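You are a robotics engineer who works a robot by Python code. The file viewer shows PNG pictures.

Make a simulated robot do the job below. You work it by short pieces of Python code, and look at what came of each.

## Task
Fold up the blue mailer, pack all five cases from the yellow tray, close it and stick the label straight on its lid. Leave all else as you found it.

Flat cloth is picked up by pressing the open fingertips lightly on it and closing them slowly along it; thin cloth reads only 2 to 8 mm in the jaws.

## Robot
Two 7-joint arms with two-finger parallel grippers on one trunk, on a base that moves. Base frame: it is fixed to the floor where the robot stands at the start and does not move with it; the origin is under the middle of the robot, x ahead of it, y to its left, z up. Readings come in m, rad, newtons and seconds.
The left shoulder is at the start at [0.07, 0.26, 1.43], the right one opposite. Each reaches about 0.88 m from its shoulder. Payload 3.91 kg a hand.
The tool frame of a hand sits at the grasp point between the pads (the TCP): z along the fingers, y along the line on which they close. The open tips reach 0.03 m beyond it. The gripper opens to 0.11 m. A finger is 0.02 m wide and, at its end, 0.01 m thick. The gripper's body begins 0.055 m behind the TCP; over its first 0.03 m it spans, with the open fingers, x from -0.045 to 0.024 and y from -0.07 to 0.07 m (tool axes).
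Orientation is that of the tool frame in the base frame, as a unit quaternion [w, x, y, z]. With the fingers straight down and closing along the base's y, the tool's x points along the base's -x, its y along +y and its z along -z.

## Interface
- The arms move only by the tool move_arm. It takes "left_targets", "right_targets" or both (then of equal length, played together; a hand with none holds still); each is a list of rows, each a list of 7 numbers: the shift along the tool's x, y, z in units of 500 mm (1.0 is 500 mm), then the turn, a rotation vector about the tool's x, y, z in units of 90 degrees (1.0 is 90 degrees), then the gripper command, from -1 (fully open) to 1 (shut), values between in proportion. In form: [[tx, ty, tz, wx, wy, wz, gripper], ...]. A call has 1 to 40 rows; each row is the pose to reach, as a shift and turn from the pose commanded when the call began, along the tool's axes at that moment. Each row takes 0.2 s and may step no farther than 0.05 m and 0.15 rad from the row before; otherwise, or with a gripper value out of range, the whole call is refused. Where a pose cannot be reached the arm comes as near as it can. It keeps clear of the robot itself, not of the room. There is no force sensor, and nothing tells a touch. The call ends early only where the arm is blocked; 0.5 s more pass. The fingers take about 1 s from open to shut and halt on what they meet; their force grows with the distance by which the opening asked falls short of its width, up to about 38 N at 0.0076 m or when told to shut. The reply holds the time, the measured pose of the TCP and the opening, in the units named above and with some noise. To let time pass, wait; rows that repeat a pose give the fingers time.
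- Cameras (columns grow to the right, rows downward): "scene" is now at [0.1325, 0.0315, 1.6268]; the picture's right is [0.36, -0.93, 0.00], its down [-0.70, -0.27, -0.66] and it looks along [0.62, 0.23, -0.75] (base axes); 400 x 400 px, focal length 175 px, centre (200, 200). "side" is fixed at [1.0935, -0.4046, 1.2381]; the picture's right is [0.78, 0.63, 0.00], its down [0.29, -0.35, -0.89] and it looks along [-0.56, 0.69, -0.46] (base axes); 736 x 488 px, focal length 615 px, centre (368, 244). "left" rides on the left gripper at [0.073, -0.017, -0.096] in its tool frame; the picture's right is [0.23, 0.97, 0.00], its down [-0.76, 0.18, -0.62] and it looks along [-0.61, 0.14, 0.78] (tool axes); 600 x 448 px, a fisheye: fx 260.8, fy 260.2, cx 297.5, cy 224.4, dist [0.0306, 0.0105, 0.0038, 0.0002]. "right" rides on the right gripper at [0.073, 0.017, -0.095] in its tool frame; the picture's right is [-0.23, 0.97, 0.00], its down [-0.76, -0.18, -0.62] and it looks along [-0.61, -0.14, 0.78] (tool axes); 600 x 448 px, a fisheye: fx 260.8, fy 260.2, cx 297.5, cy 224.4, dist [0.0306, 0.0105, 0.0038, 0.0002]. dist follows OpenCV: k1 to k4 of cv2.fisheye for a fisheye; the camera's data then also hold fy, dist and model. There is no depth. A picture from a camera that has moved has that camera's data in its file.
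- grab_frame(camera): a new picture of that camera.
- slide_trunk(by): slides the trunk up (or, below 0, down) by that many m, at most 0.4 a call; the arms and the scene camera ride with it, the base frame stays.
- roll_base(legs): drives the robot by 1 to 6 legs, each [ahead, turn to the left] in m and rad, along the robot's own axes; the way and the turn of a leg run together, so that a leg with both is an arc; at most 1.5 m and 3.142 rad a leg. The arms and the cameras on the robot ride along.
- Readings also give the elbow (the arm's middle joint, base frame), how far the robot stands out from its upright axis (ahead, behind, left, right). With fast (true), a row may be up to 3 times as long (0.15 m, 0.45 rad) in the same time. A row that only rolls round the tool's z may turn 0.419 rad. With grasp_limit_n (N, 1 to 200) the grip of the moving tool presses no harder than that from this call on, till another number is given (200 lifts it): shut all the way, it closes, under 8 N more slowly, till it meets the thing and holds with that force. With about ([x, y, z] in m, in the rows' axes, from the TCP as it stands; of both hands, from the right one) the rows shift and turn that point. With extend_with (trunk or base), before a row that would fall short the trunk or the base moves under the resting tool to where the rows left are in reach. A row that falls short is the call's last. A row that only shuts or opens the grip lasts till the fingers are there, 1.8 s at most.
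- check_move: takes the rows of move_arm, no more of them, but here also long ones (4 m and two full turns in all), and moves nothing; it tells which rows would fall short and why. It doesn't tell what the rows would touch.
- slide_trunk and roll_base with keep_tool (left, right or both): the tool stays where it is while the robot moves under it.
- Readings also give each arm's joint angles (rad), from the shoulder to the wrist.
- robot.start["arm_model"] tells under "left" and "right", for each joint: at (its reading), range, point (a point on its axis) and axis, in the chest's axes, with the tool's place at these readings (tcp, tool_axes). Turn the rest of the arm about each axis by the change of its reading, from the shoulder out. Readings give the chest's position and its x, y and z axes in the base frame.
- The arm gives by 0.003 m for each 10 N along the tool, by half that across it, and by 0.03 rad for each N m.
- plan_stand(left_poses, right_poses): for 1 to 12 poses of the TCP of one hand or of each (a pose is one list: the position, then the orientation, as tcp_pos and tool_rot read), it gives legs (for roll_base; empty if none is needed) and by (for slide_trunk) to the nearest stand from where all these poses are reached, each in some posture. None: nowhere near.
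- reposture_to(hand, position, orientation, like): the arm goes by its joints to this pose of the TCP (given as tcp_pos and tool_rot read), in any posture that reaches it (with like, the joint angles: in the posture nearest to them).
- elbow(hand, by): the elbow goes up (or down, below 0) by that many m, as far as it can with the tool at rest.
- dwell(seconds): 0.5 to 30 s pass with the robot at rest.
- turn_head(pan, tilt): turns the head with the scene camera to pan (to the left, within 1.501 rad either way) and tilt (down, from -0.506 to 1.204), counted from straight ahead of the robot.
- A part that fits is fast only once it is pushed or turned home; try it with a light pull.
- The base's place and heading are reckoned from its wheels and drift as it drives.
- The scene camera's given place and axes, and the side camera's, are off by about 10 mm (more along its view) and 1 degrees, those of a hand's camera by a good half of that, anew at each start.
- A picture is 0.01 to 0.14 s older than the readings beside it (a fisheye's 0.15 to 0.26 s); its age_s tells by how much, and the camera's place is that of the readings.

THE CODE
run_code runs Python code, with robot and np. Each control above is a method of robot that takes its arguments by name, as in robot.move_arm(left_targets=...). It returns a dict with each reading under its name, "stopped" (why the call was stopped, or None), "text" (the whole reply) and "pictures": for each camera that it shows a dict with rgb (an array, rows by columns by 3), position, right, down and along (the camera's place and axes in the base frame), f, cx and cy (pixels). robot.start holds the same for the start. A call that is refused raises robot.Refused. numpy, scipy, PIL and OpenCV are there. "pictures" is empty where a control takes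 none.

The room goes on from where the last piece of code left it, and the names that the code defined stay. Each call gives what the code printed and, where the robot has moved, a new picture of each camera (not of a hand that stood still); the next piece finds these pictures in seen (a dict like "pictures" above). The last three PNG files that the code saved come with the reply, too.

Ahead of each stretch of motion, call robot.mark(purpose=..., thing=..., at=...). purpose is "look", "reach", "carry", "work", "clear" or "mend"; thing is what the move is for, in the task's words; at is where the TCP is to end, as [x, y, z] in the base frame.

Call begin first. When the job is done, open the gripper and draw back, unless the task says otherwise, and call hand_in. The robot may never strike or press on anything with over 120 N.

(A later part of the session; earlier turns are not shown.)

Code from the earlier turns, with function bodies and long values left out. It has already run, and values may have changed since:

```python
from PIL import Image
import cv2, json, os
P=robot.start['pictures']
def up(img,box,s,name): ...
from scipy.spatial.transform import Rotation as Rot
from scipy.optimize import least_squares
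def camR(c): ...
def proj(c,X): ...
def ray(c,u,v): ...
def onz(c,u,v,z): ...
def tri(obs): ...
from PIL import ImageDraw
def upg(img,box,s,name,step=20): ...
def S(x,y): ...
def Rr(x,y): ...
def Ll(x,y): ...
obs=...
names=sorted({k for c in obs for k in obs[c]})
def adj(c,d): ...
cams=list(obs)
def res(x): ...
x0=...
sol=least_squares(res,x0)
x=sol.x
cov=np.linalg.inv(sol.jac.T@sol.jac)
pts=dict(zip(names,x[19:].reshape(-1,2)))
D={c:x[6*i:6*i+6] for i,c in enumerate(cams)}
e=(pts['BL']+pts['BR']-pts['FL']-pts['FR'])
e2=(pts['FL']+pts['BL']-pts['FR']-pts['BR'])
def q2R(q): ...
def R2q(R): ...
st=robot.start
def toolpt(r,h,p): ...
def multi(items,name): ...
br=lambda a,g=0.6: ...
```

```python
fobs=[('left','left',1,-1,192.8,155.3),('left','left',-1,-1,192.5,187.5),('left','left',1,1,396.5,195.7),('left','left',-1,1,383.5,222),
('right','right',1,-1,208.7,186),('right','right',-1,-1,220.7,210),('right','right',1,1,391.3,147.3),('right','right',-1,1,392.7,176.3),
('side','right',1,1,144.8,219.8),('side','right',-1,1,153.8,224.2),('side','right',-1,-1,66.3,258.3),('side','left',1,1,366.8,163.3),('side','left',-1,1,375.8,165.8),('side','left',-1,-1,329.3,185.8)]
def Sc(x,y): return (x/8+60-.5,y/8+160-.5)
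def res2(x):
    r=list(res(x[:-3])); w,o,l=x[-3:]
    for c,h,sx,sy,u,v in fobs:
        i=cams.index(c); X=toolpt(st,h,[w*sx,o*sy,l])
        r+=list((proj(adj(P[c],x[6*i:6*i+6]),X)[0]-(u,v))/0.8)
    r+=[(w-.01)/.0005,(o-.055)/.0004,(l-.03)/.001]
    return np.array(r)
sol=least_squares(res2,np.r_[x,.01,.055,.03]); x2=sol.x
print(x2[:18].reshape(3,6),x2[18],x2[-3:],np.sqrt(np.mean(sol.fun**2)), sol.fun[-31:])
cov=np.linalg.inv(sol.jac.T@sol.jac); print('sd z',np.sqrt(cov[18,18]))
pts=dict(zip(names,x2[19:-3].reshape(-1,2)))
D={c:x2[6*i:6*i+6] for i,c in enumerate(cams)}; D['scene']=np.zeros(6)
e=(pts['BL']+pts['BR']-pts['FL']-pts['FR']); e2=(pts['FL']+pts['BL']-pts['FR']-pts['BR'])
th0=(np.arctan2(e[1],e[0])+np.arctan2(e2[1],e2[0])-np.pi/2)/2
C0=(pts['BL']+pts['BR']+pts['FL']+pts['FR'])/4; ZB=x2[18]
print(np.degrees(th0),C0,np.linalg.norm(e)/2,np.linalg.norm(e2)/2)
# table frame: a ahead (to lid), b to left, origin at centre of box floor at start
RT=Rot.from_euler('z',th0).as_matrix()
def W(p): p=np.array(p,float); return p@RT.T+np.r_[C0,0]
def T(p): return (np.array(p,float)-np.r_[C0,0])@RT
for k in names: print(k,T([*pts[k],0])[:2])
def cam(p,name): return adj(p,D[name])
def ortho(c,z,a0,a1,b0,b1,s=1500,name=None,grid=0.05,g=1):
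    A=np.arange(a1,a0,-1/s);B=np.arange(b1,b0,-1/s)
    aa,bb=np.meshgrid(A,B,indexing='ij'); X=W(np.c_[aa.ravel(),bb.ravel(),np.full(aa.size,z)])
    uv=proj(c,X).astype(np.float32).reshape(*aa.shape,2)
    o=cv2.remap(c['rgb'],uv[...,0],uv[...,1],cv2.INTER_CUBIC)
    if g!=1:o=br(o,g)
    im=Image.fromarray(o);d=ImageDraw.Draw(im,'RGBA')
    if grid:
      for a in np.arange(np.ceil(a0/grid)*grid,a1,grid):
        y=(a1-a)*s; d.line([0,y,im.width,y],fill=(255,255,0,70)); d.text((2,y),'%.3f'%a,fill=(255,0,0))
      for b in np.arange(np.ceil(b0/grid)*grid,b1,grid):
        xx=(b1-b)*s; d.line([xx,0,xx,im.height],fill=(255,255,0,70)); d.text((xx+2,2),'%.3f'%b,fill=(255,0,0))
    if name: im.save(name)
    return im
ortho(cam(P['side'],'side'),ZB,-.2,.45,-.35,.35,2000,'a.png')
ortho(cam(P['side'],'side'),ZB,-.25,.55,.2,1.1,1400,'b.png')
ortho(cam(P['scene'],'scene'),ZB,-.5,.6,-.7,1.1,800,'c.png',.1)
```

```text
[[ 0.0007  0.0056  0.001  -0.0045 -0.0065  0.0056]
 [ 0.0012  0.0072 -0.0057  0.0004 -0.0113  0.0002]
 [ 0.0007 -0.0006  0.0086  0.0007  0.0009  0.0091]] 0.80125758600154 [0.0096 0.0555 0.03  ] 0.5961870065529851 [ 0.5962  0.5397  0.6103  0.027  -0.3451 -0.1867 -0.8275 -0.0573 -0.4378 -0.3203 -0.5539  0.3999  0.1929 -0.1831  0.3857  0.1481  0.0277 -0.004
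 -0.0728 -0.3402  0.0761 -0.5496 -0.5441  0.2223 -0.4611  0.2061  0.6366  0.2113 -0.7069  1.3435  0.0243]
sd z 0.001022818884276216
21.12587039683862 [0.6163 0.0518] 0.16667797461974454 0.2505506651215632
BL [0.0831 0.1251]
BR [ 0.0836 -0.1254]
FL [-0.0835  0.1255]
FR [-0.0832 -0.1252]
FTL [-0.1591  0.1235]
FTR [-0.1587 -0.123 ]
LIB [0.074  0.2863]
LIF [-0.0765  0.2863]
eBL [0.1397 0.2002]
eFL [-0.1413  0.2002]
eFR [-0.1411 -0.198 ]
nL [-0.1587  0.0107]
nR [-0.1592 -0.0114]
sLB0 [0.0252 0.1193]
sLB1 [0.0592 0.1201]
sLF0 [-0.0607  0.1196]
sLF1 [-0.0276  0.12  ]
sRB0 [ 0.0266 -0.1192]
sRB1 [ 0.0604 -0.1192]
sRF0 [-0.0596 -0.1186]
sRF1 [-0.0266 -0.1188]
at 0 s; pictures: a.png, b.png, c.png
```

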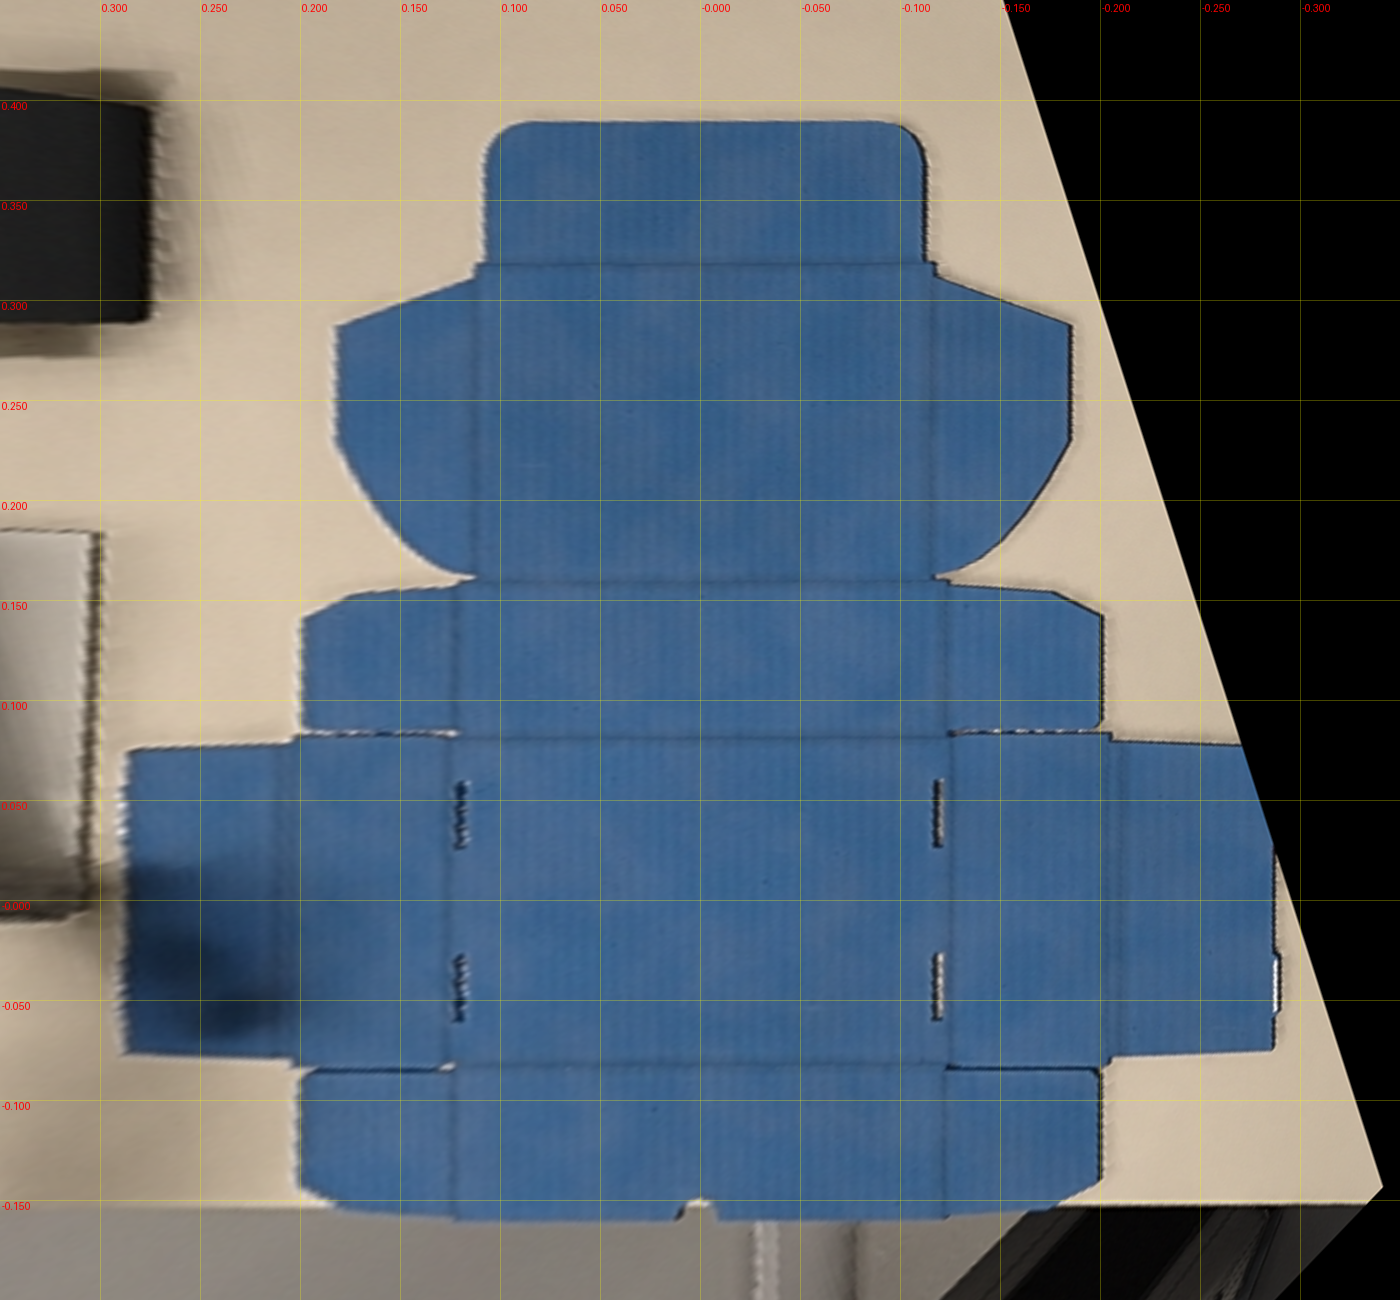

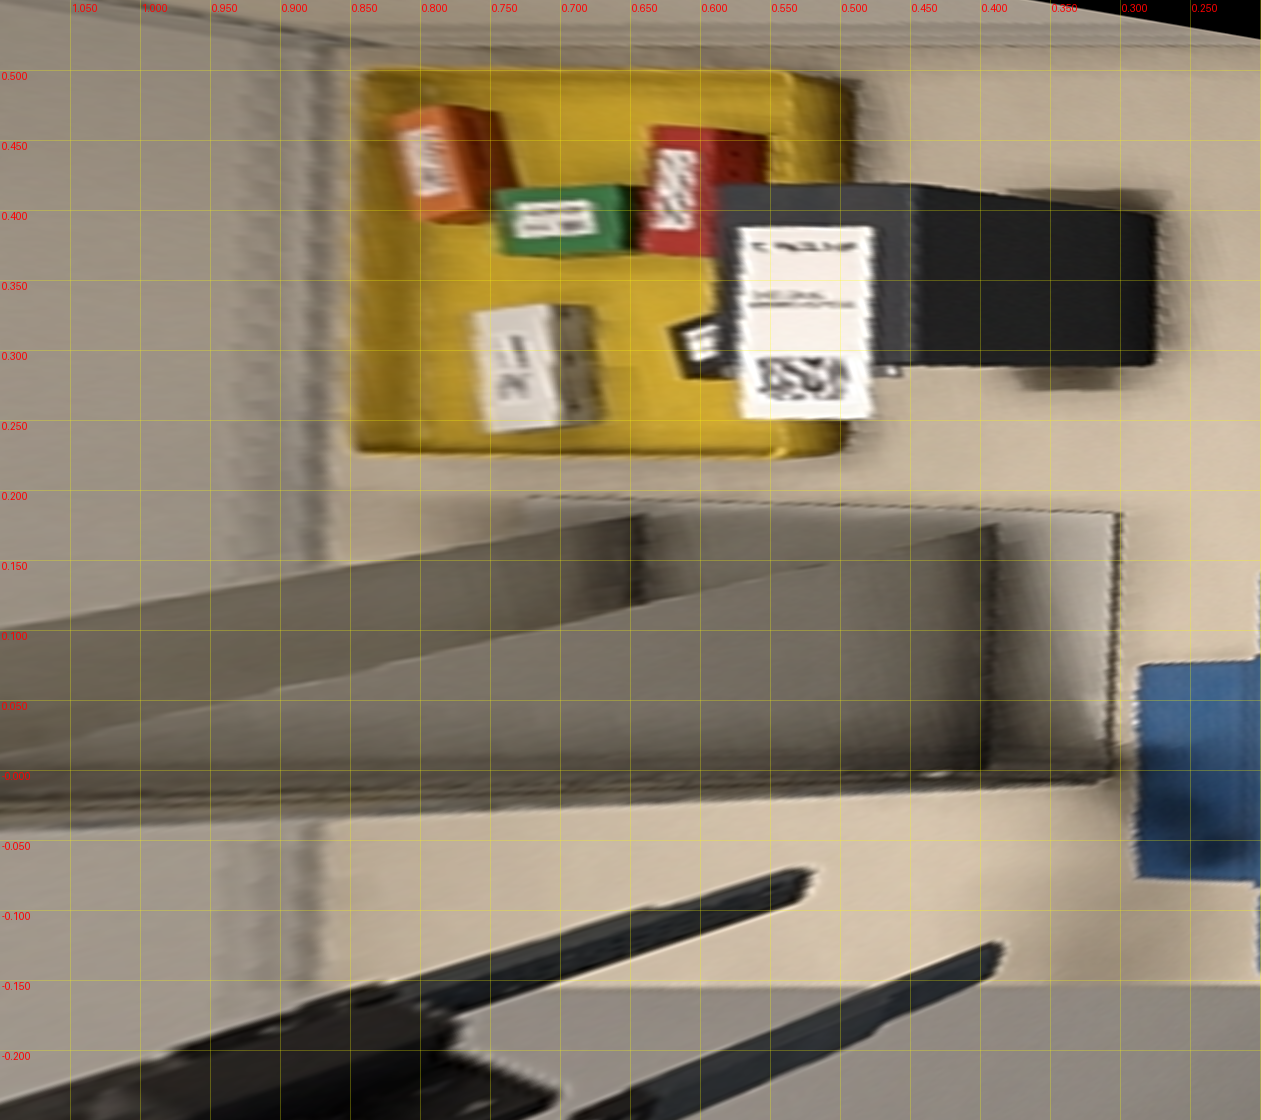

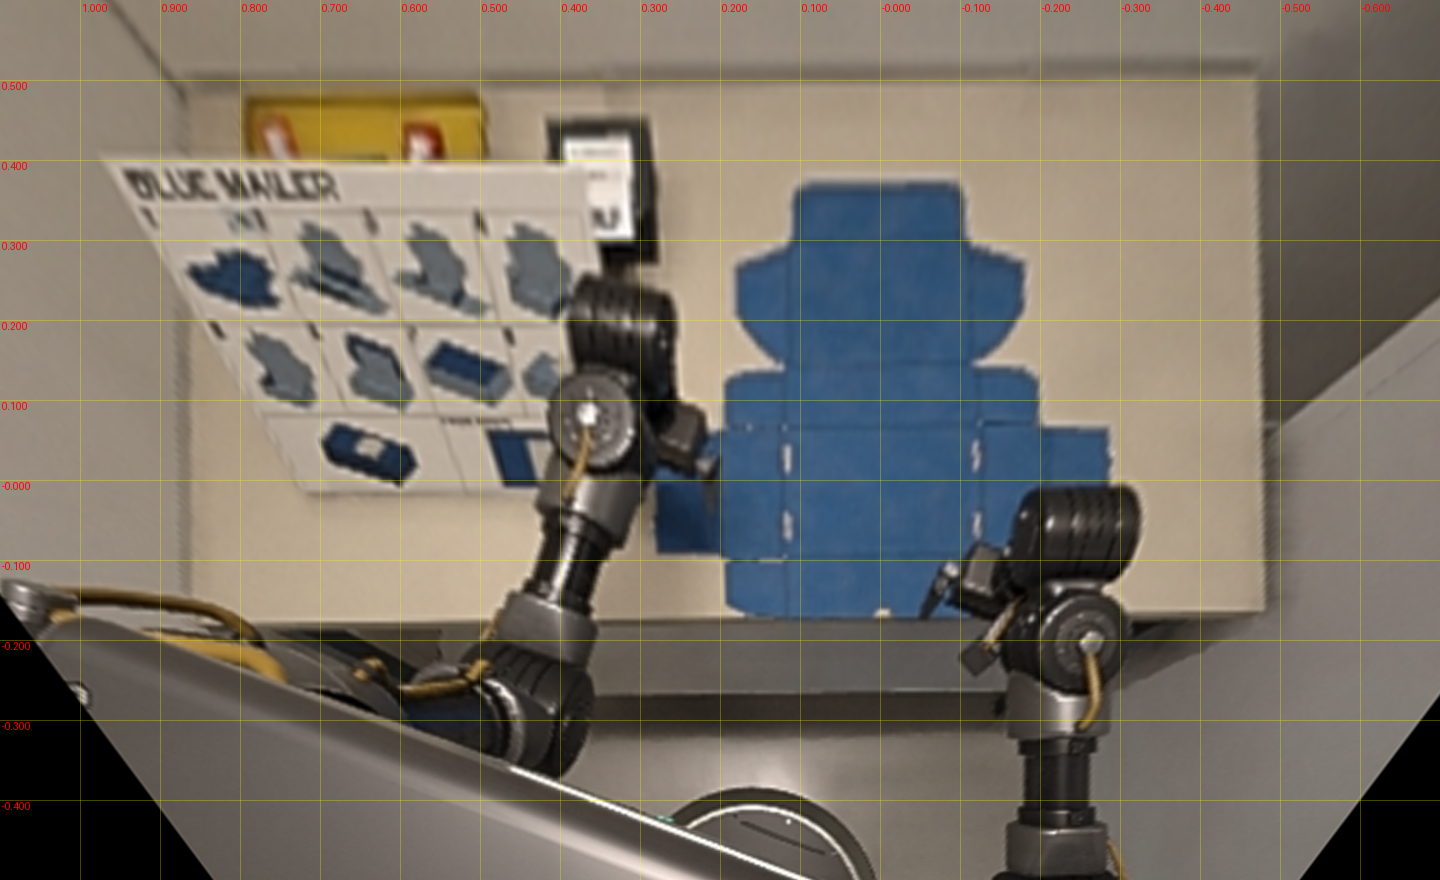

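```python
AM=st['arm_model']
def rotm(ax,t):
    x,y,z=ax;K=np.array([[0,-z,y],[z,0,-x],[-y,x,0]]);return np.eye(3)+np.sin(t)*K+(1-np.cos(t))*K@K
for h in AM:
    for k in('at','range','point','axis','tcp','tool_axes'): AM[h][k]=np.array(AM[h][k],float)
    AM[h]['axis']/=np.linalg.norm(AM[h]['axis'],axis=1)[:,None]
def fk(h,q):
    m=AM[h];R=np.eye(3);t=np.zeros(3);ps=[];ax=[]
    for i in range(7):
        p=R@m['point'][i]+t;a=R@m['axis'][i];ps.append(p);ax.append(a)
        Q=rotm(a,q[i]-m['at'][i]);R=Q@R;t=Q@(t-p)+p
    return R@m['tcp']+t,R@m['tool_axes'].T,np.array(ps),np.array(ax)
for h in AM: print(h,fk(h,np.zeros(7))[2],fk(h,np.zeros(7))[3],fk(h,np.zeros(7))[0])
def boxedges(lo,hi):
    import itertools
    V=np.array(list(itertools.product(*zip(lo,hi))))
    return [(V[i],V[j]) for i in range(8) for j in range(i+1,8) if np.sum(V[i]!=V[j])==1]
def drawsegs(c,segs,box=None,s=2,name='a.png',g=1,col=(255,0,0)):
    img=c['rgb'] if g==1 else br(c['rgb'],g)
    if box is None: box=(0,0,img.shape[1],img.shape[0])
    x0,y0,x1,y1=box
    im=Image.fromarray(img[y0:y1,x0:x1]).resize((int((x1-x0)*s),int((y1-y0)*s)),Image.BICUBIC);d=ImageDraw.Draw(im)
    for sg in segs:
        p,q=np.array(sg[0]),np.array(sg[1])
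        uv=proj(c,p+np.linspace(0,1,10)[:,None]*(q-p)); uv=(uv-[x0,y0]+.5)*s
        d.line([tuple(u) for u in uv],fill=sg[2] if len(sg)>2 else col)
    im.save(name); return im
HB=[((-.024,-.058,-.075),(.024,.058,-.055)),((-.045,-.02,-.09),(-.02,.02,-.055)),((-.034,-.052,-.11),(.034,.052,-.075)),((-.01,.055,-.055),(.01,.07,.003)),((-.01,-.07,-.055),(.01,-.055,.003)),((-.01,.055,.003),(.01,.065,.03)),((-.01,-.065,.003),(.01,-.055,.03))]
segs=[]
for h in AM:
    for lo,hi in HB: segs+=[(toolpt(st,h,p),toolpt(st,h,q)) for p,q in boxedges(lo,hi)]
    _,_,ps,_=fk(h,st[h+'_joint angles']); ps=ps+st['chest position']
    segs+=[(ps[i],ps[i+1],(0,255,0)) for i in range(3,6)]
cs=cam(P['side'],'side')
drawsegs(cs,segs,(0,0,420,270),3.3,'a.png',.55)
# card and label stand
print('card base', T(onz(cs,376,211,ZB)),T(onz(cs,487,227,ZB)),T(onz(cs,521,148,ZB)))
for nm,o in dict(cardTR=[(cs,488,58),(P['scene'],168,186.5)],cardTL=[(cs,516,21),(P['scene'],79,185)]).items():
    X,e=tri(o);print(nm,T(X),e)
upg(P['side']['rgb'],(360,0,700,270),4,'b.png')
```

```text
left [[ 0.0698  0.1877  0.0001]
 [ 0.0698  0.2601  0.0001]
 [ 0.0698  0.2601 -0.1134]
 [ 0.1009  0.26   -0.3783]
 [ 0.0699  0.26   -0.6104]
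 [ 0.0699  0.2601 -0.6879]
 [ 0.0699  0.2601 -0.7429]] [[ 0.     -1.     -0.0001]
 [ 1.      0.      0.0001]
 [-0.0002 -0.      1.    ]
 [ 0.0001 -1.      0.    ]
 [ 1.      0.0001  0.0002]
 [ 0.0001 -1.      0.0001]
 [-0.0003  0.0001  1.    ]] [ 0.07    0.2601 -0.8779]
right [[ 0.0698 -0.1879  0.0001]
 [ 0.0698 -0.2602  0.0001]
 [ 0.0698 -0.2602 -0.1134]
 [ 0.1009 -0.2603 -0.3783]
 [ 0.0699 -0.2602 -0.6104]
 [ 0.0699 -0.2603 -0.6879]
 [ 0.07   -0.2603 -0.7429]] [[ 0.     -1.     -0.0001]
 [-1.     -0.     -0.    ]
 [ 0.0001 -0.0001 -1.    ]
 [-0.     -1.      0.    ]
 [-1.      0.0001 -0.0001]
 [-0.     -1.      0.0001]
 [ 0.     -0.     -1.    ]] [ 0.0699 -0.2603 -0.8779]
card base [-0.0055  0.3106  0.8013] [0.1833 0.3037 0.8013] [0.1954 0.7187 0.8013]
cardTR [0.1521 0.3092 1.0513] [0.0156, 0.0156]
cardTL [0.1523 0.7309 1.0528] [0.0082, 0.0082]
at 0 s; pictures: a.png, b.png
```

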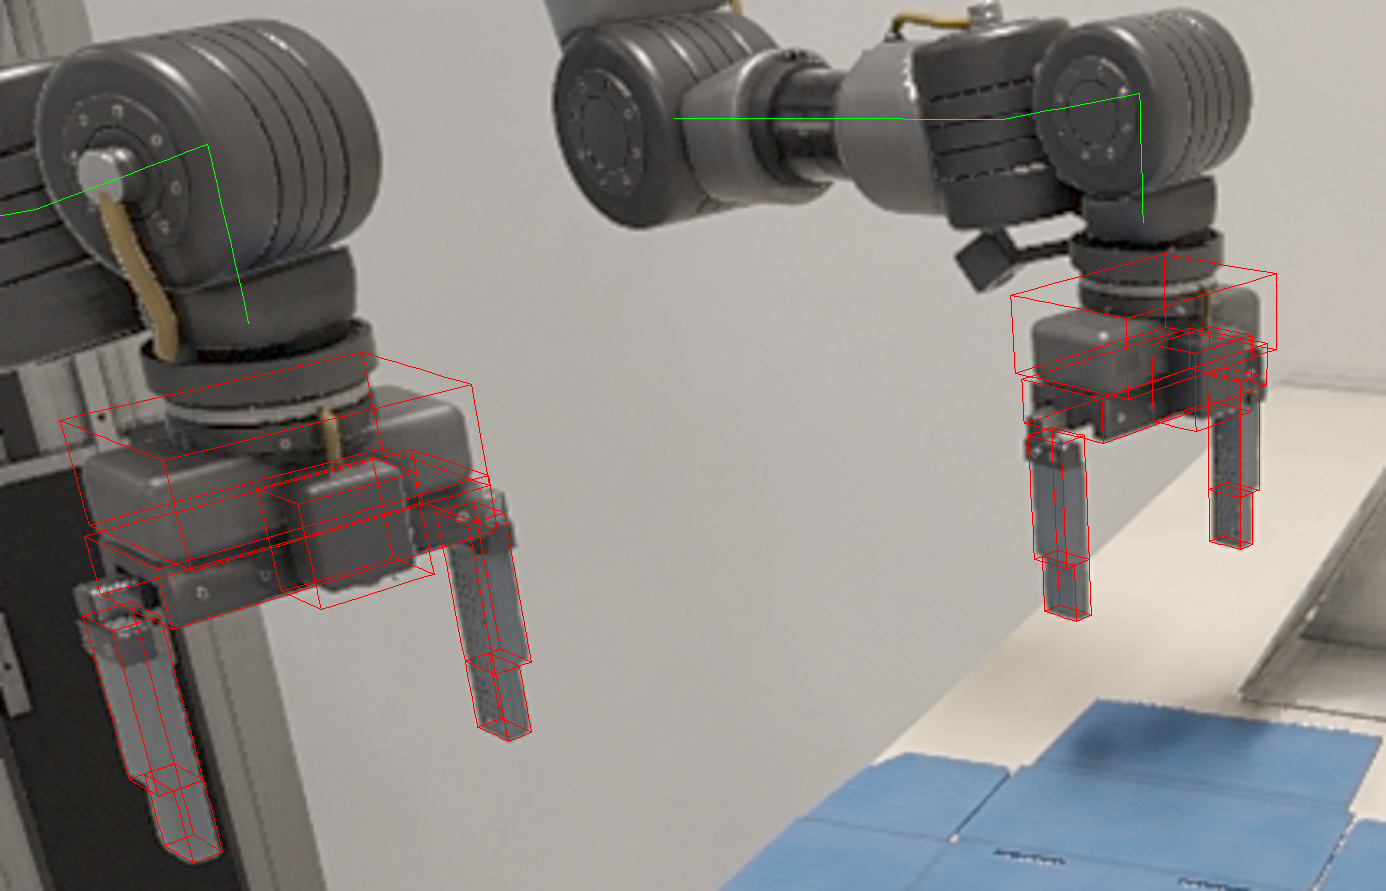

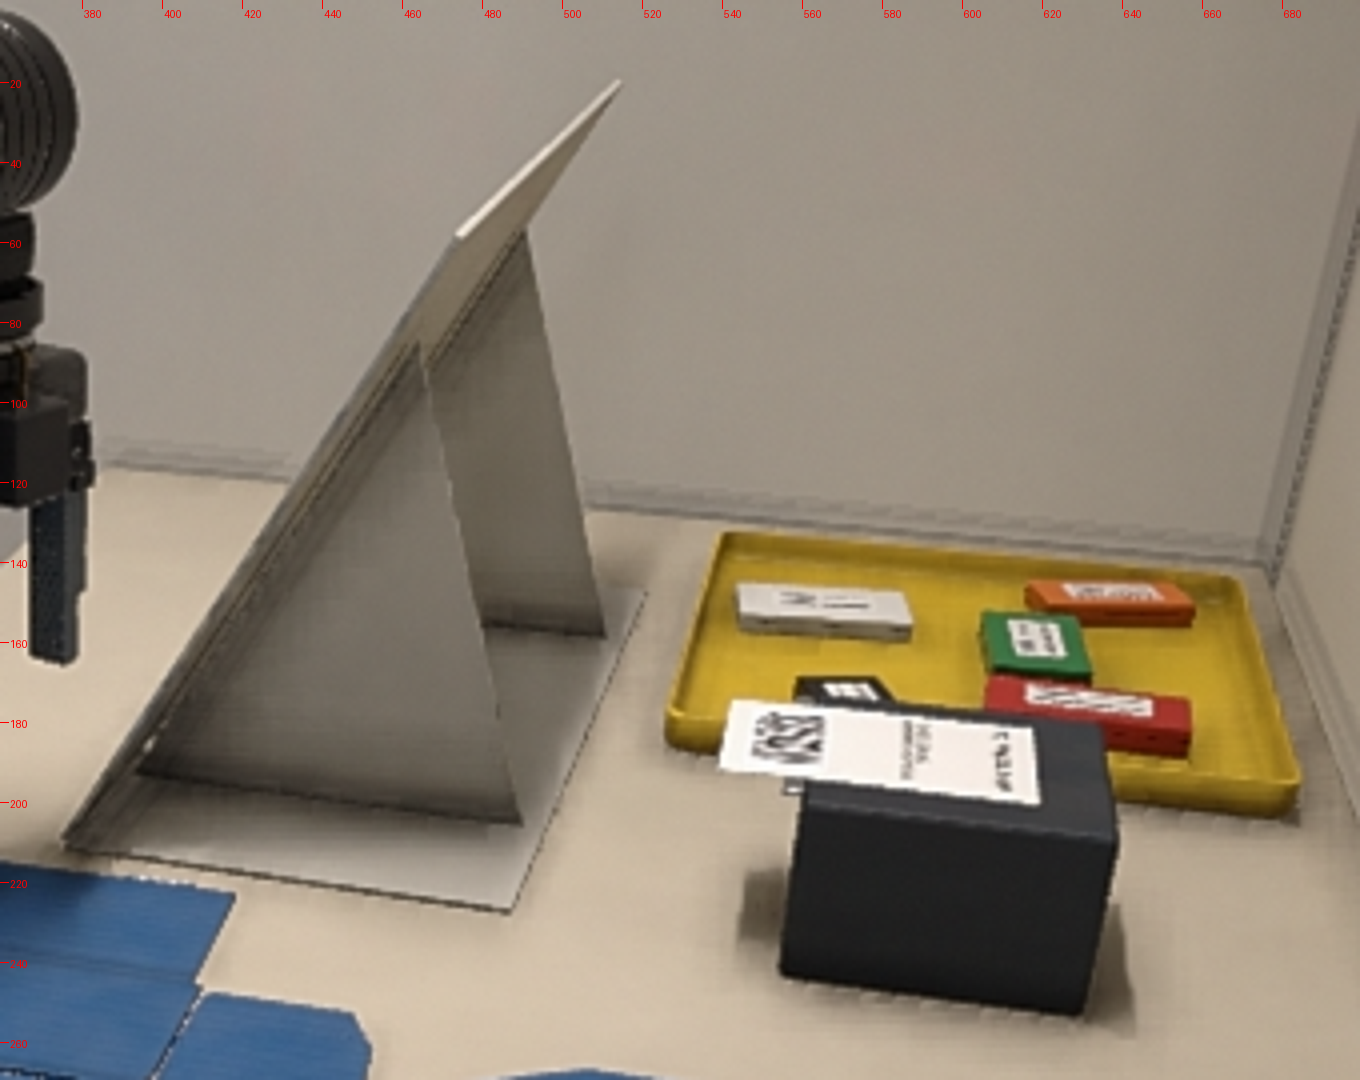

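```python
import time
rs=[robot.grab_frame(camera='scene') for _ in range(10)]
print(rs[0].keys()); print(rs[0]['text'])
for k in ('t','left_tcp_pos','right_tcp_pos','left_tool_rot','left_joint angles','chest position','robot x, y, heading'):
    if k in rs[0]:
        A=np.array([r[k] for r in rs]); print(k,A.mean(0),A.std(0))
av=np.mean([r['pictures']['scene']['rgb'] for r in rs],0).astype(np.uint8)
up(av,(75,180,180,245),12,'a.png')
ls=[robot.grab_frame(camera='left') for _ in range(4)]
cl=cam(ls[0]['pictures']['left'],'left'); cl['rgb']=np.mean([r['pictures']['left']['rgb'] for r in ls],0).astype(np.uint8)
def onb(c,u,v,b):
    d=ray(c,u,v)@RT; o=T(c['position']); return o+d*(b-o[1])/d[1]
def ona(c,u,v,a):
    d=ray(c,u,v)@RT; o=T(c['position']); return o+d*(a-o[0])/d[0]
print(onb(cs,474,58.5,.308),onb(cs,514,20,.725),onb(cs,376,209,.308))
print('stand',T(onz(cs,554.5,242.5,.798)),T(onz(cs,630,252.5,.798)))
b0=T(onz(cs,630,252.5,.798))[1]; top=onb(cs,638,209,b0); print(top, onb(cs,560,201.5,b0))
for uv in[(539.5,192),(542.5,174),(619,181),(619.5,200.3),(635,180.5)]: print(uv,T(onz(cs,*uv,top[2])))
```

```text
dict_keys(['stopped', 'text', 'taken', 'pictures'])
taken
[0.1431 0.308  1.0617] [0.1538 0.725  1.0619] [-0.0047  0.308   0.8062]
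stand [0.2893 0.2864 0.798 ] [0.3976 0.2861 0.798 ]
[0.3959 0.2861 0.8685] [0.2885 0.2861 0.8664]
(539.5, 192) [0.2569 0.3096 0.8685]
(542.5, 174) [0.2557 0.3893 0.8685]
(619, 181) [0.3736 0.3929 0.8685]
(619.5, 200.3) [0.3718 0.3115 0.8685]
(635, 180.5) [0.3978 0.4025 0.8685]
at 0 s; pictures: a.png
```

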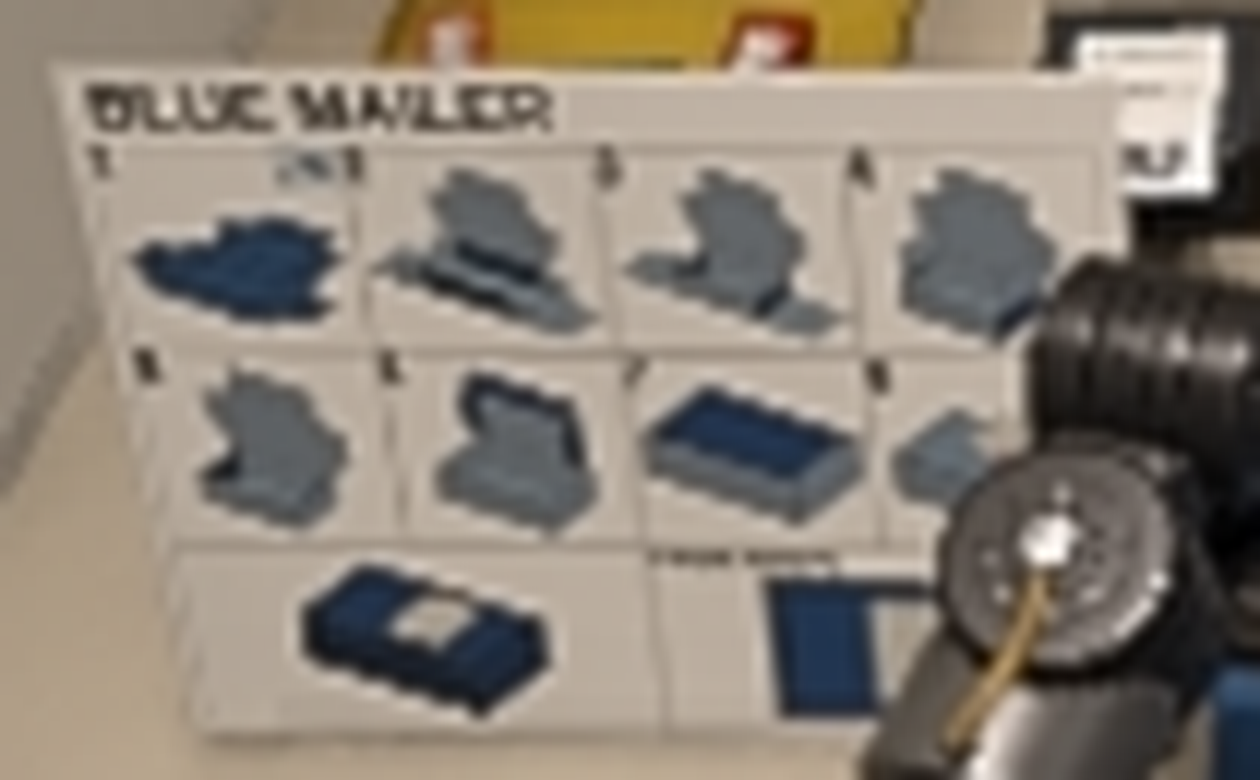

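```python
def ik(h,p,R,q0,iters=100,wref=0.0,margin=0.03):
    m=AM[h];lo=m['range'][:,0]+margin;hi=m['range'][:,1]-margin
    def f(q):
        t,Q,ps,ax=fk(h,q)
        return np.r_[t-p,0.25*Rot.from_matrix(Q@R.T).as_rotvec(),0.002*(q-q0)]
    def jac(q):
        t,Q,ps,ax=fk(h,q)
        return np.r_[np.cross(ax,t-ps).T,0.25*ax.T,0.002*np.eye(7)]
    s=least_squares(f,np.clip(q0,lo+1e-4,hi-1e-4),jac,bounds=(lo,hi),max_nfev=iters)
    return s.x,np.linalg.norm(s.fun[:6])
def Rx(d): return rotm([1,0,0],np.radians(d))
def Ry(d): return rotm([0,1,0],np.radians(d))
def Rz(d): return rotm([0,0,1],np.radians(d))
DOWN=np.diag([-1.,1,-1])
def ori(yaw=0,fwd=0,left=0):
    # fingers down, turned by yaw about the vertical, then pointing forward by fwd, then to the left by left (table frame)
    return Rx(left)@Ry(-fwd)@Rz(yaw)@DOWN
print(ori(0,30,0)[:,2],ori(0,0,30)[:,2])
def chestpose(stn,p,R):
    a,b,hd,z=stn;Q=Rz(hd);return Q.T@(np.array(p)-[a,b,z]),Q.T@R
tests={'right':{'wing0':([.25,-.13,.83],ori(0,20,0)),'wing0v':([.25,-.13,.83],ori(0,0,0)),'wing1':([.25,-.18,.87],ori(0,0,75)),'wing2':([.08,-.16,.98],Ry(-90)@ori(0,0,85)),'back':([.06,-.12,.88],ori(0,0,60)),
 'front0':([-.14,-.06,.86],ori(90,30,0)),'front1':([0,-.06,.88],ori(90,0,0)),'ear':([.1,-.19,.87],ori(0,0,25)),'side0':([-.03,-.235,.83],ori()),'side1':([-.03,-.28,.87],ori(0,0,70)),'side2':([0,-.16,.98],ori(0,0,0)),'side3':([0,-.12,.86],ori())},
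 'left':{'hold':([0,.05,.83],ori(0,45,0)),'hold2':([0,.05,.83],ori(0,0,-30)),'ear':([.1,.19,.87],ori(0,0,-25)),'side0':([-.05,.235,.83],ori()),'side2':([0,.16,.98],ori()),'side3':([0,.12,.86],ori())}}
for stn in [(-.46,.15,0,1.43),(-.45,.15,0,1.33),(-.45,.0,0,1.43),(-.45,.0,0,1.33),(-.45,.07,0,1.33)]:
    print(stn)
    for h in tests:
        for k,(p,R) in tests[h].items():
            q,e=ik(h,*chestpose(stn,p,R),np.array([.3,.4,0,1.2,0,-1.3,0]))
            print('  ',h,k,'%.3f'%e,np.round(q,2))
```

```text
[ 0.5    0.    -0.866] [ 0.     0.5   -0.866]
(-0.46, 0.15, 0, 1.43)
   right wing0 0.021 [ 0.85  0.02  0.04  0.18 -0.   -0.65 -0.05]
   right wing0v 0.060 [ 0.9   0.02  0.02  0.18 -0.   -0.96 -0.03]
   right wing1 0.133 [ 0.88  0.22  1.37  0.18 -0.   -1.48 -0.72]
   right wing2 0.000 [ 0.79  0.58 -1.5   0.49 -0.13  1.59  0.7 ]
   right back 0.000 [ 0.66 -0.05  1.27  0.74 -0.14 -1.87 -0.7 ]
   right front0 0.000 [-0.18  0.51 -0.93  1.95  0.65 -1.06 -1.16]
   right front1 0.000 [ 0.17 -0.08  0.09  1.53 -0.66 -1.72 -0.99]
   right ear 0.000 [ 0.57  0.01  0.73  0.9  -0.23 -1.62 -0.37]
   right side0 0.000 [ 0.1   0.04  0.36  1.44 -0.14 -1.55 -0.22]
   right side1 0.011 [ 0.61  0.44  1.37  0.18 -0.   -1.87 -1.01]
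   right side2 0.009 [ 0.17  0.02  0.12  1.83  0.   -1.98 -0.13]
   right side3 0.000 [ 0.13  0.    0.02  1.51  0.   -1.64 -0.03]
   left hold 0.000 [ 0.22 -0.37 -1.06  0.76  0.83 -0.57  0.41]
   left hold2 0.000 [ 0.3  -0.37 -0.09  0.9  -0.43 -1.11  0.59]
   left ear 0.000 [ 0.48 -0.34  0.26  0.95 -0.11 -1.4   0.03]
   left side0 0.000 [ 0.1  -0.06 -0.5   1.43  0.18 -1.55  0.33]
   left side2 0.000 [ 0.32 -0.17 -0.59  1.57  0.11 -1.94  0.51]
   left side3 0.000 [ 0.33 -0.26 -0.62  1.11  0.25 -1.52  0.42]
(-0.45, 0.15, 0, 1.33)
   right wing0 0.000 [ 0.66  0.03  0.02  0.87 -0.06 -1.18  0.03]
   right wing0v 0.010 [ 1.03  0.03  0.02  0.19 -0.   -1.19 -0.03]
   right wing1 0.082 [ 0.98  0.25  1.35  0.18 -0.   -1.65 -0.63]
   right wing2 0.000 [ 0.81  0.85 -1.18  1.04 -0.75  1.26  0.37]
   right back 0.061 [ 0.71 -0.14  1.18  0.98  0.   -1.98 -0.73]
   right front0 0.000 [ 0.12  0.68 -0.9   2.3  -1.02 -1.51  0.51]
   right front1 0.010 [ 0.14 -0.02 -0.13  1.86 -0.01 -1.98 -1.44]
   right ear 0.000 [ 0.55 -0.07  0.64  1.32  0.03 -1.97 -0.53]
   right side0 0.000 [ 0.09  0.04  0.32  1.78  0.04 -1.88 -0.36]
   right side1 0.042 [ 0.78  0.5   1.05  0.06  0.72 -1.98 -1.63]
   right side2 0.075 [ 0.14  0.02  0.13  2.07  0.   -1.98 -0.13]
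   right side3 0.000 [ 0.14  0.03 -0.02  1.83  0.08 -1.97 -0.06]
   left hold 0.000 [ 0.11 -0.37 -1.02  1.23  1.13 -0.72 -0.11]
   left hold2 0.000 [ 0.29 -0.37 -0.08  1.23 -1.08 -1.36  1.26]
   left ear 0.000 [ 0.46 -0.37 -0.03  1.29  0.71 -1.74 -0.51]
   left side0 0.000 [ 0.1  -0.03 -0.53  1.77  0.09 -1.88  0.44]
   left side2 0.059 [ 0.31 -0.2  -0.55  1.78  0.   -1.98  0.58]
   left side3 0.000 [ 0.33 -0.22 -0.67  1.47  0.15 -1.86  0.56]
(-0.45, 0.0, 0, 1.43)
   right wing0 0.024 [ 0.84 -0.16 -0.28  0.18  0.   -0.66  0.32]
   right wing0v 0.062 [ 0.89 -0.16 -0.13  0.18 -0.   -0.96  0.2 ]
   right wing1 0.102 [ 0.87  0.04  1.37  0.18 -0.   -1.38 -0.69]
   right wing2 0.000 [ 0.7   0.51 -1.16  0.86 -0.7   1.09  0.25]
   right back 0.000 [ 0.59  0.04  0.73  0.32 -1.36 -1.06  0.62]
   right front0 0.000 [ 0.64  0.3  -1.94  1.82 -0.08 -1.49  0.43]
   right front1 0.000 [ 0.23 -0.14 -0.31  1.4  -0.58 -1.67 -0.65]
   right ear 0.000 [ 0.46 -0.23  0.52  1.11 -0.15 -1.59 -0.22]
   right side0 0.000 [ 0.03 -0.   -0.08  1.54  0.02 -1.57  0.05]
   right side1 0.000 [ 0.49  0.29  1.57  0.06 -1.29 -1.74  0.18]
   right side2 0.009 [ 0.17 -0.04 -0.26  1.83  0.   -1.98  0.26]
   right side3 0.000 [ 0.16 -0.06 -0.38  1.46  0.12 -1.63  0.26]
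   left hold 0.000 [-0.1  -0.18 -0.55  1.36  0.61 -0.51 -0.08]
   left hold2 0.000 [ 0.18 -0.37  0.39  1.24 -0.59 -1.42  0.27]
   left ear 0.000 [ 0.46 -0.23  0.52  1.11 -0.15 -1.59 -0.22]
   left side0 0.000 [-0.02  0.   -0.08  1.6   0.03 -1.57  0.05]
   left side2 0.009 [ 0.17 -0.04 -0.25  1.83  0.   -1.98  0.26]
   left side3 0.000 [ 0.16 -0.06 -0.38  1.46  0.12 -1.63  0.26]
(-0.45, 0.0, 0, 1.33)
   right wing0 0.000 [ 0.72 -0.14 -0.23  0.75  0.11 -1.14  0.17]
   right wing0v 0.019 [ 1.02 -0.17 -0.11  0.18 -0.   -1.17  0.2 ]
   right wing1 0.055 [ 0.97  0.05  1.35  0.18 -0.   -1.53 -0.59]
   right wing2 0.000 [ 0.54  0.43 -0.28  1.1  -1.44  0.5   0.06]
   right back 0.038 [ 0.6  -0.37  0.72  1.13  0.82 -1.98 -1.2 ]
   right front0 0.000 [ 0.25  0.31 -1.18  2.12 -0.72 -1.78  0.34]
   right front1 0.001 [ 0.24 -0.14 -0.44  1.7  -0.06 -1.98 -1.06]
   right ear 0.000 [ 0.45 -0.27  0.39  1.44  0.08 -1.9  -0.31]
   right side0 0.000 [ 0.05  0.02 -0.11  1.84  0.08 -1.89  0.04]
   right side1 0.065 [ 0.8   0.23  0.92  0.06  1.44 -1.98 -2.22]
   right side2 0.073 [ 0.16 -0.04 -0.25  2.03  0.   -1.98  0.26]
   right side3 0.000 [ 0.2  -0.05 -0.39  1.74  0.08 -1.95  0.31]
   left hold 0.000 [-0.12 -0.2  -0.64  1.71  0.89 -0.75 -0.39]
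   left hold2 0.000 [ 0.18 -0.37 -0.08  1.56  0.9  -1.79 -0.75]
   left ear 0.000 [ 0.45 -0.27  0.4   1.44  0.08 -1.9  -0.31]
   left side0 0.000 [-0.01  0.03 -0.12  1.9   0.08 -1.89  0.04]
   left side2 0.073 [ 0.16 -0.04 -0.25  2.03 -0.   -1.98  0.26]
   left side3 0.000 [ 0.2  -0.05 -0.39  1.74  0.08 -1.95  0.31]
(-0.45, 0.07, 0, 1.33)
   right wing0 0.000 [ 0.67 -0.06 -0.12  0.85  0.04 -1.18  0.1 ]
   right wing0v 0.012 [ 1.03 -0.08 -0.05  0.19 -0.   -1.19  0.1 ]
   right wing1 0.065 [ 0.97  0.15  1.35  0.18 -0.   -1.59 -0.61]
   right wing2 0.000 [ 0.63  0.59 -0.49  0.97 -1.44  0.75 -0.04]
   right back 0.046 [ 0.65 -0.37  1.11  1.24  0.05 -1.98 -0.71]
   right front0 0.000 [ 0.17  0.48 -1.03  2.23 -0.82 -1.68  0.34]
   right front1 0.007 [ 0.19 -0.07 -0.32  1.8  -0.01 -1.98 -1.24]
   right ear 0.000 [ 0.49 -0.18  0.51  1.41  0.07 -1.94 -0.43]
   right side0 0.000 [ 0.05  0.03  0.09  1.84  0.07 -1.89 -0.16]
   right side1 0.059 [ 0.6   0.4   1.75  0.06 -1.16 -1.98  0.15]
   right side2 0.075 [ 0.13 -0.01 -0.08  2.07  0.   -1.98  0.08]
   right side3 0.000 [ 0.16 -0.   -0.22  1.81  0.08 -1.96  0.15]
   left hold 0.000 [-0.07 -0.32 -0.73  1.54  0.98 -0.66 -0.38]
   left hold2 0.018 [ 0.28 -0.37 -0.35  1.39  1.44 -1.8  -0.99]
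   left ear 0.000 [ 0.43 -0.34  0.28  1.42  0.07 -1.83 -0.19]
   left side0 0.000 [ 0.03  0.02 -0.32  1.87  0.08 -1.89  0.25]
   left side2 0.069 [ 0.22 -0.1  -0.41  1.94 -0.   -1.98  0.42]
   left side3 0.000 [ 0.25 -0.11 -0.53  1.64  0.1  -1.92  0.45]
at 0 s; pictures: none, as the robot has not moved
```

```python
cr=cam(P['right'],'right')
for uv in[(105,0),(160,66),(228,140)]: print('floor-wall',T(onz(cr,*uv,0)))
for uv in[(234,156),(330,98),(418,40),(265,197)]: print('shelf',[T(onz(cr,*uv,z))[:2] for z in(.15,.2,.3)])
sc=dict(P['scene']); sc['rgb']=av
upg(br(av,.7),(130,200,400,400),5,'a.png')
ortho(sc,0,-1.2,.8,-1.4,1.2,450,'b.png',.2,.7)
ortho(cr,0,-1.2,.8,-1.4,1.2,450,'c.png',.2,.7)
```

```text
floor-wall [-0.9608 -0.5019  0.    ]
floor-wall [-0.5702 -0.5124  0.    ]
floor-wall [-0.1406 -0.5023  0.    ]
shelf [array([-0.0975, -0.4604]), array([-0.1074, -0.4367]), array([-0.1272, -0.3895])]
shelf [array([-0.0767, -0.0533]), array([-0.0878, -0.0525]), array([-0.1098, -0.0508])]
shelf [array([-0.1026,  0.3067]), array([-0.1122,  0.2874]), array([-0.1314,  0.2487])]
shelf [array([ 0.1147, -0.4786]), array([ 0.0929, -0.454 ]), array([ 0.0494, -0.4047])]
at 0 s; pictures: a.png, b.png, c.png
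```

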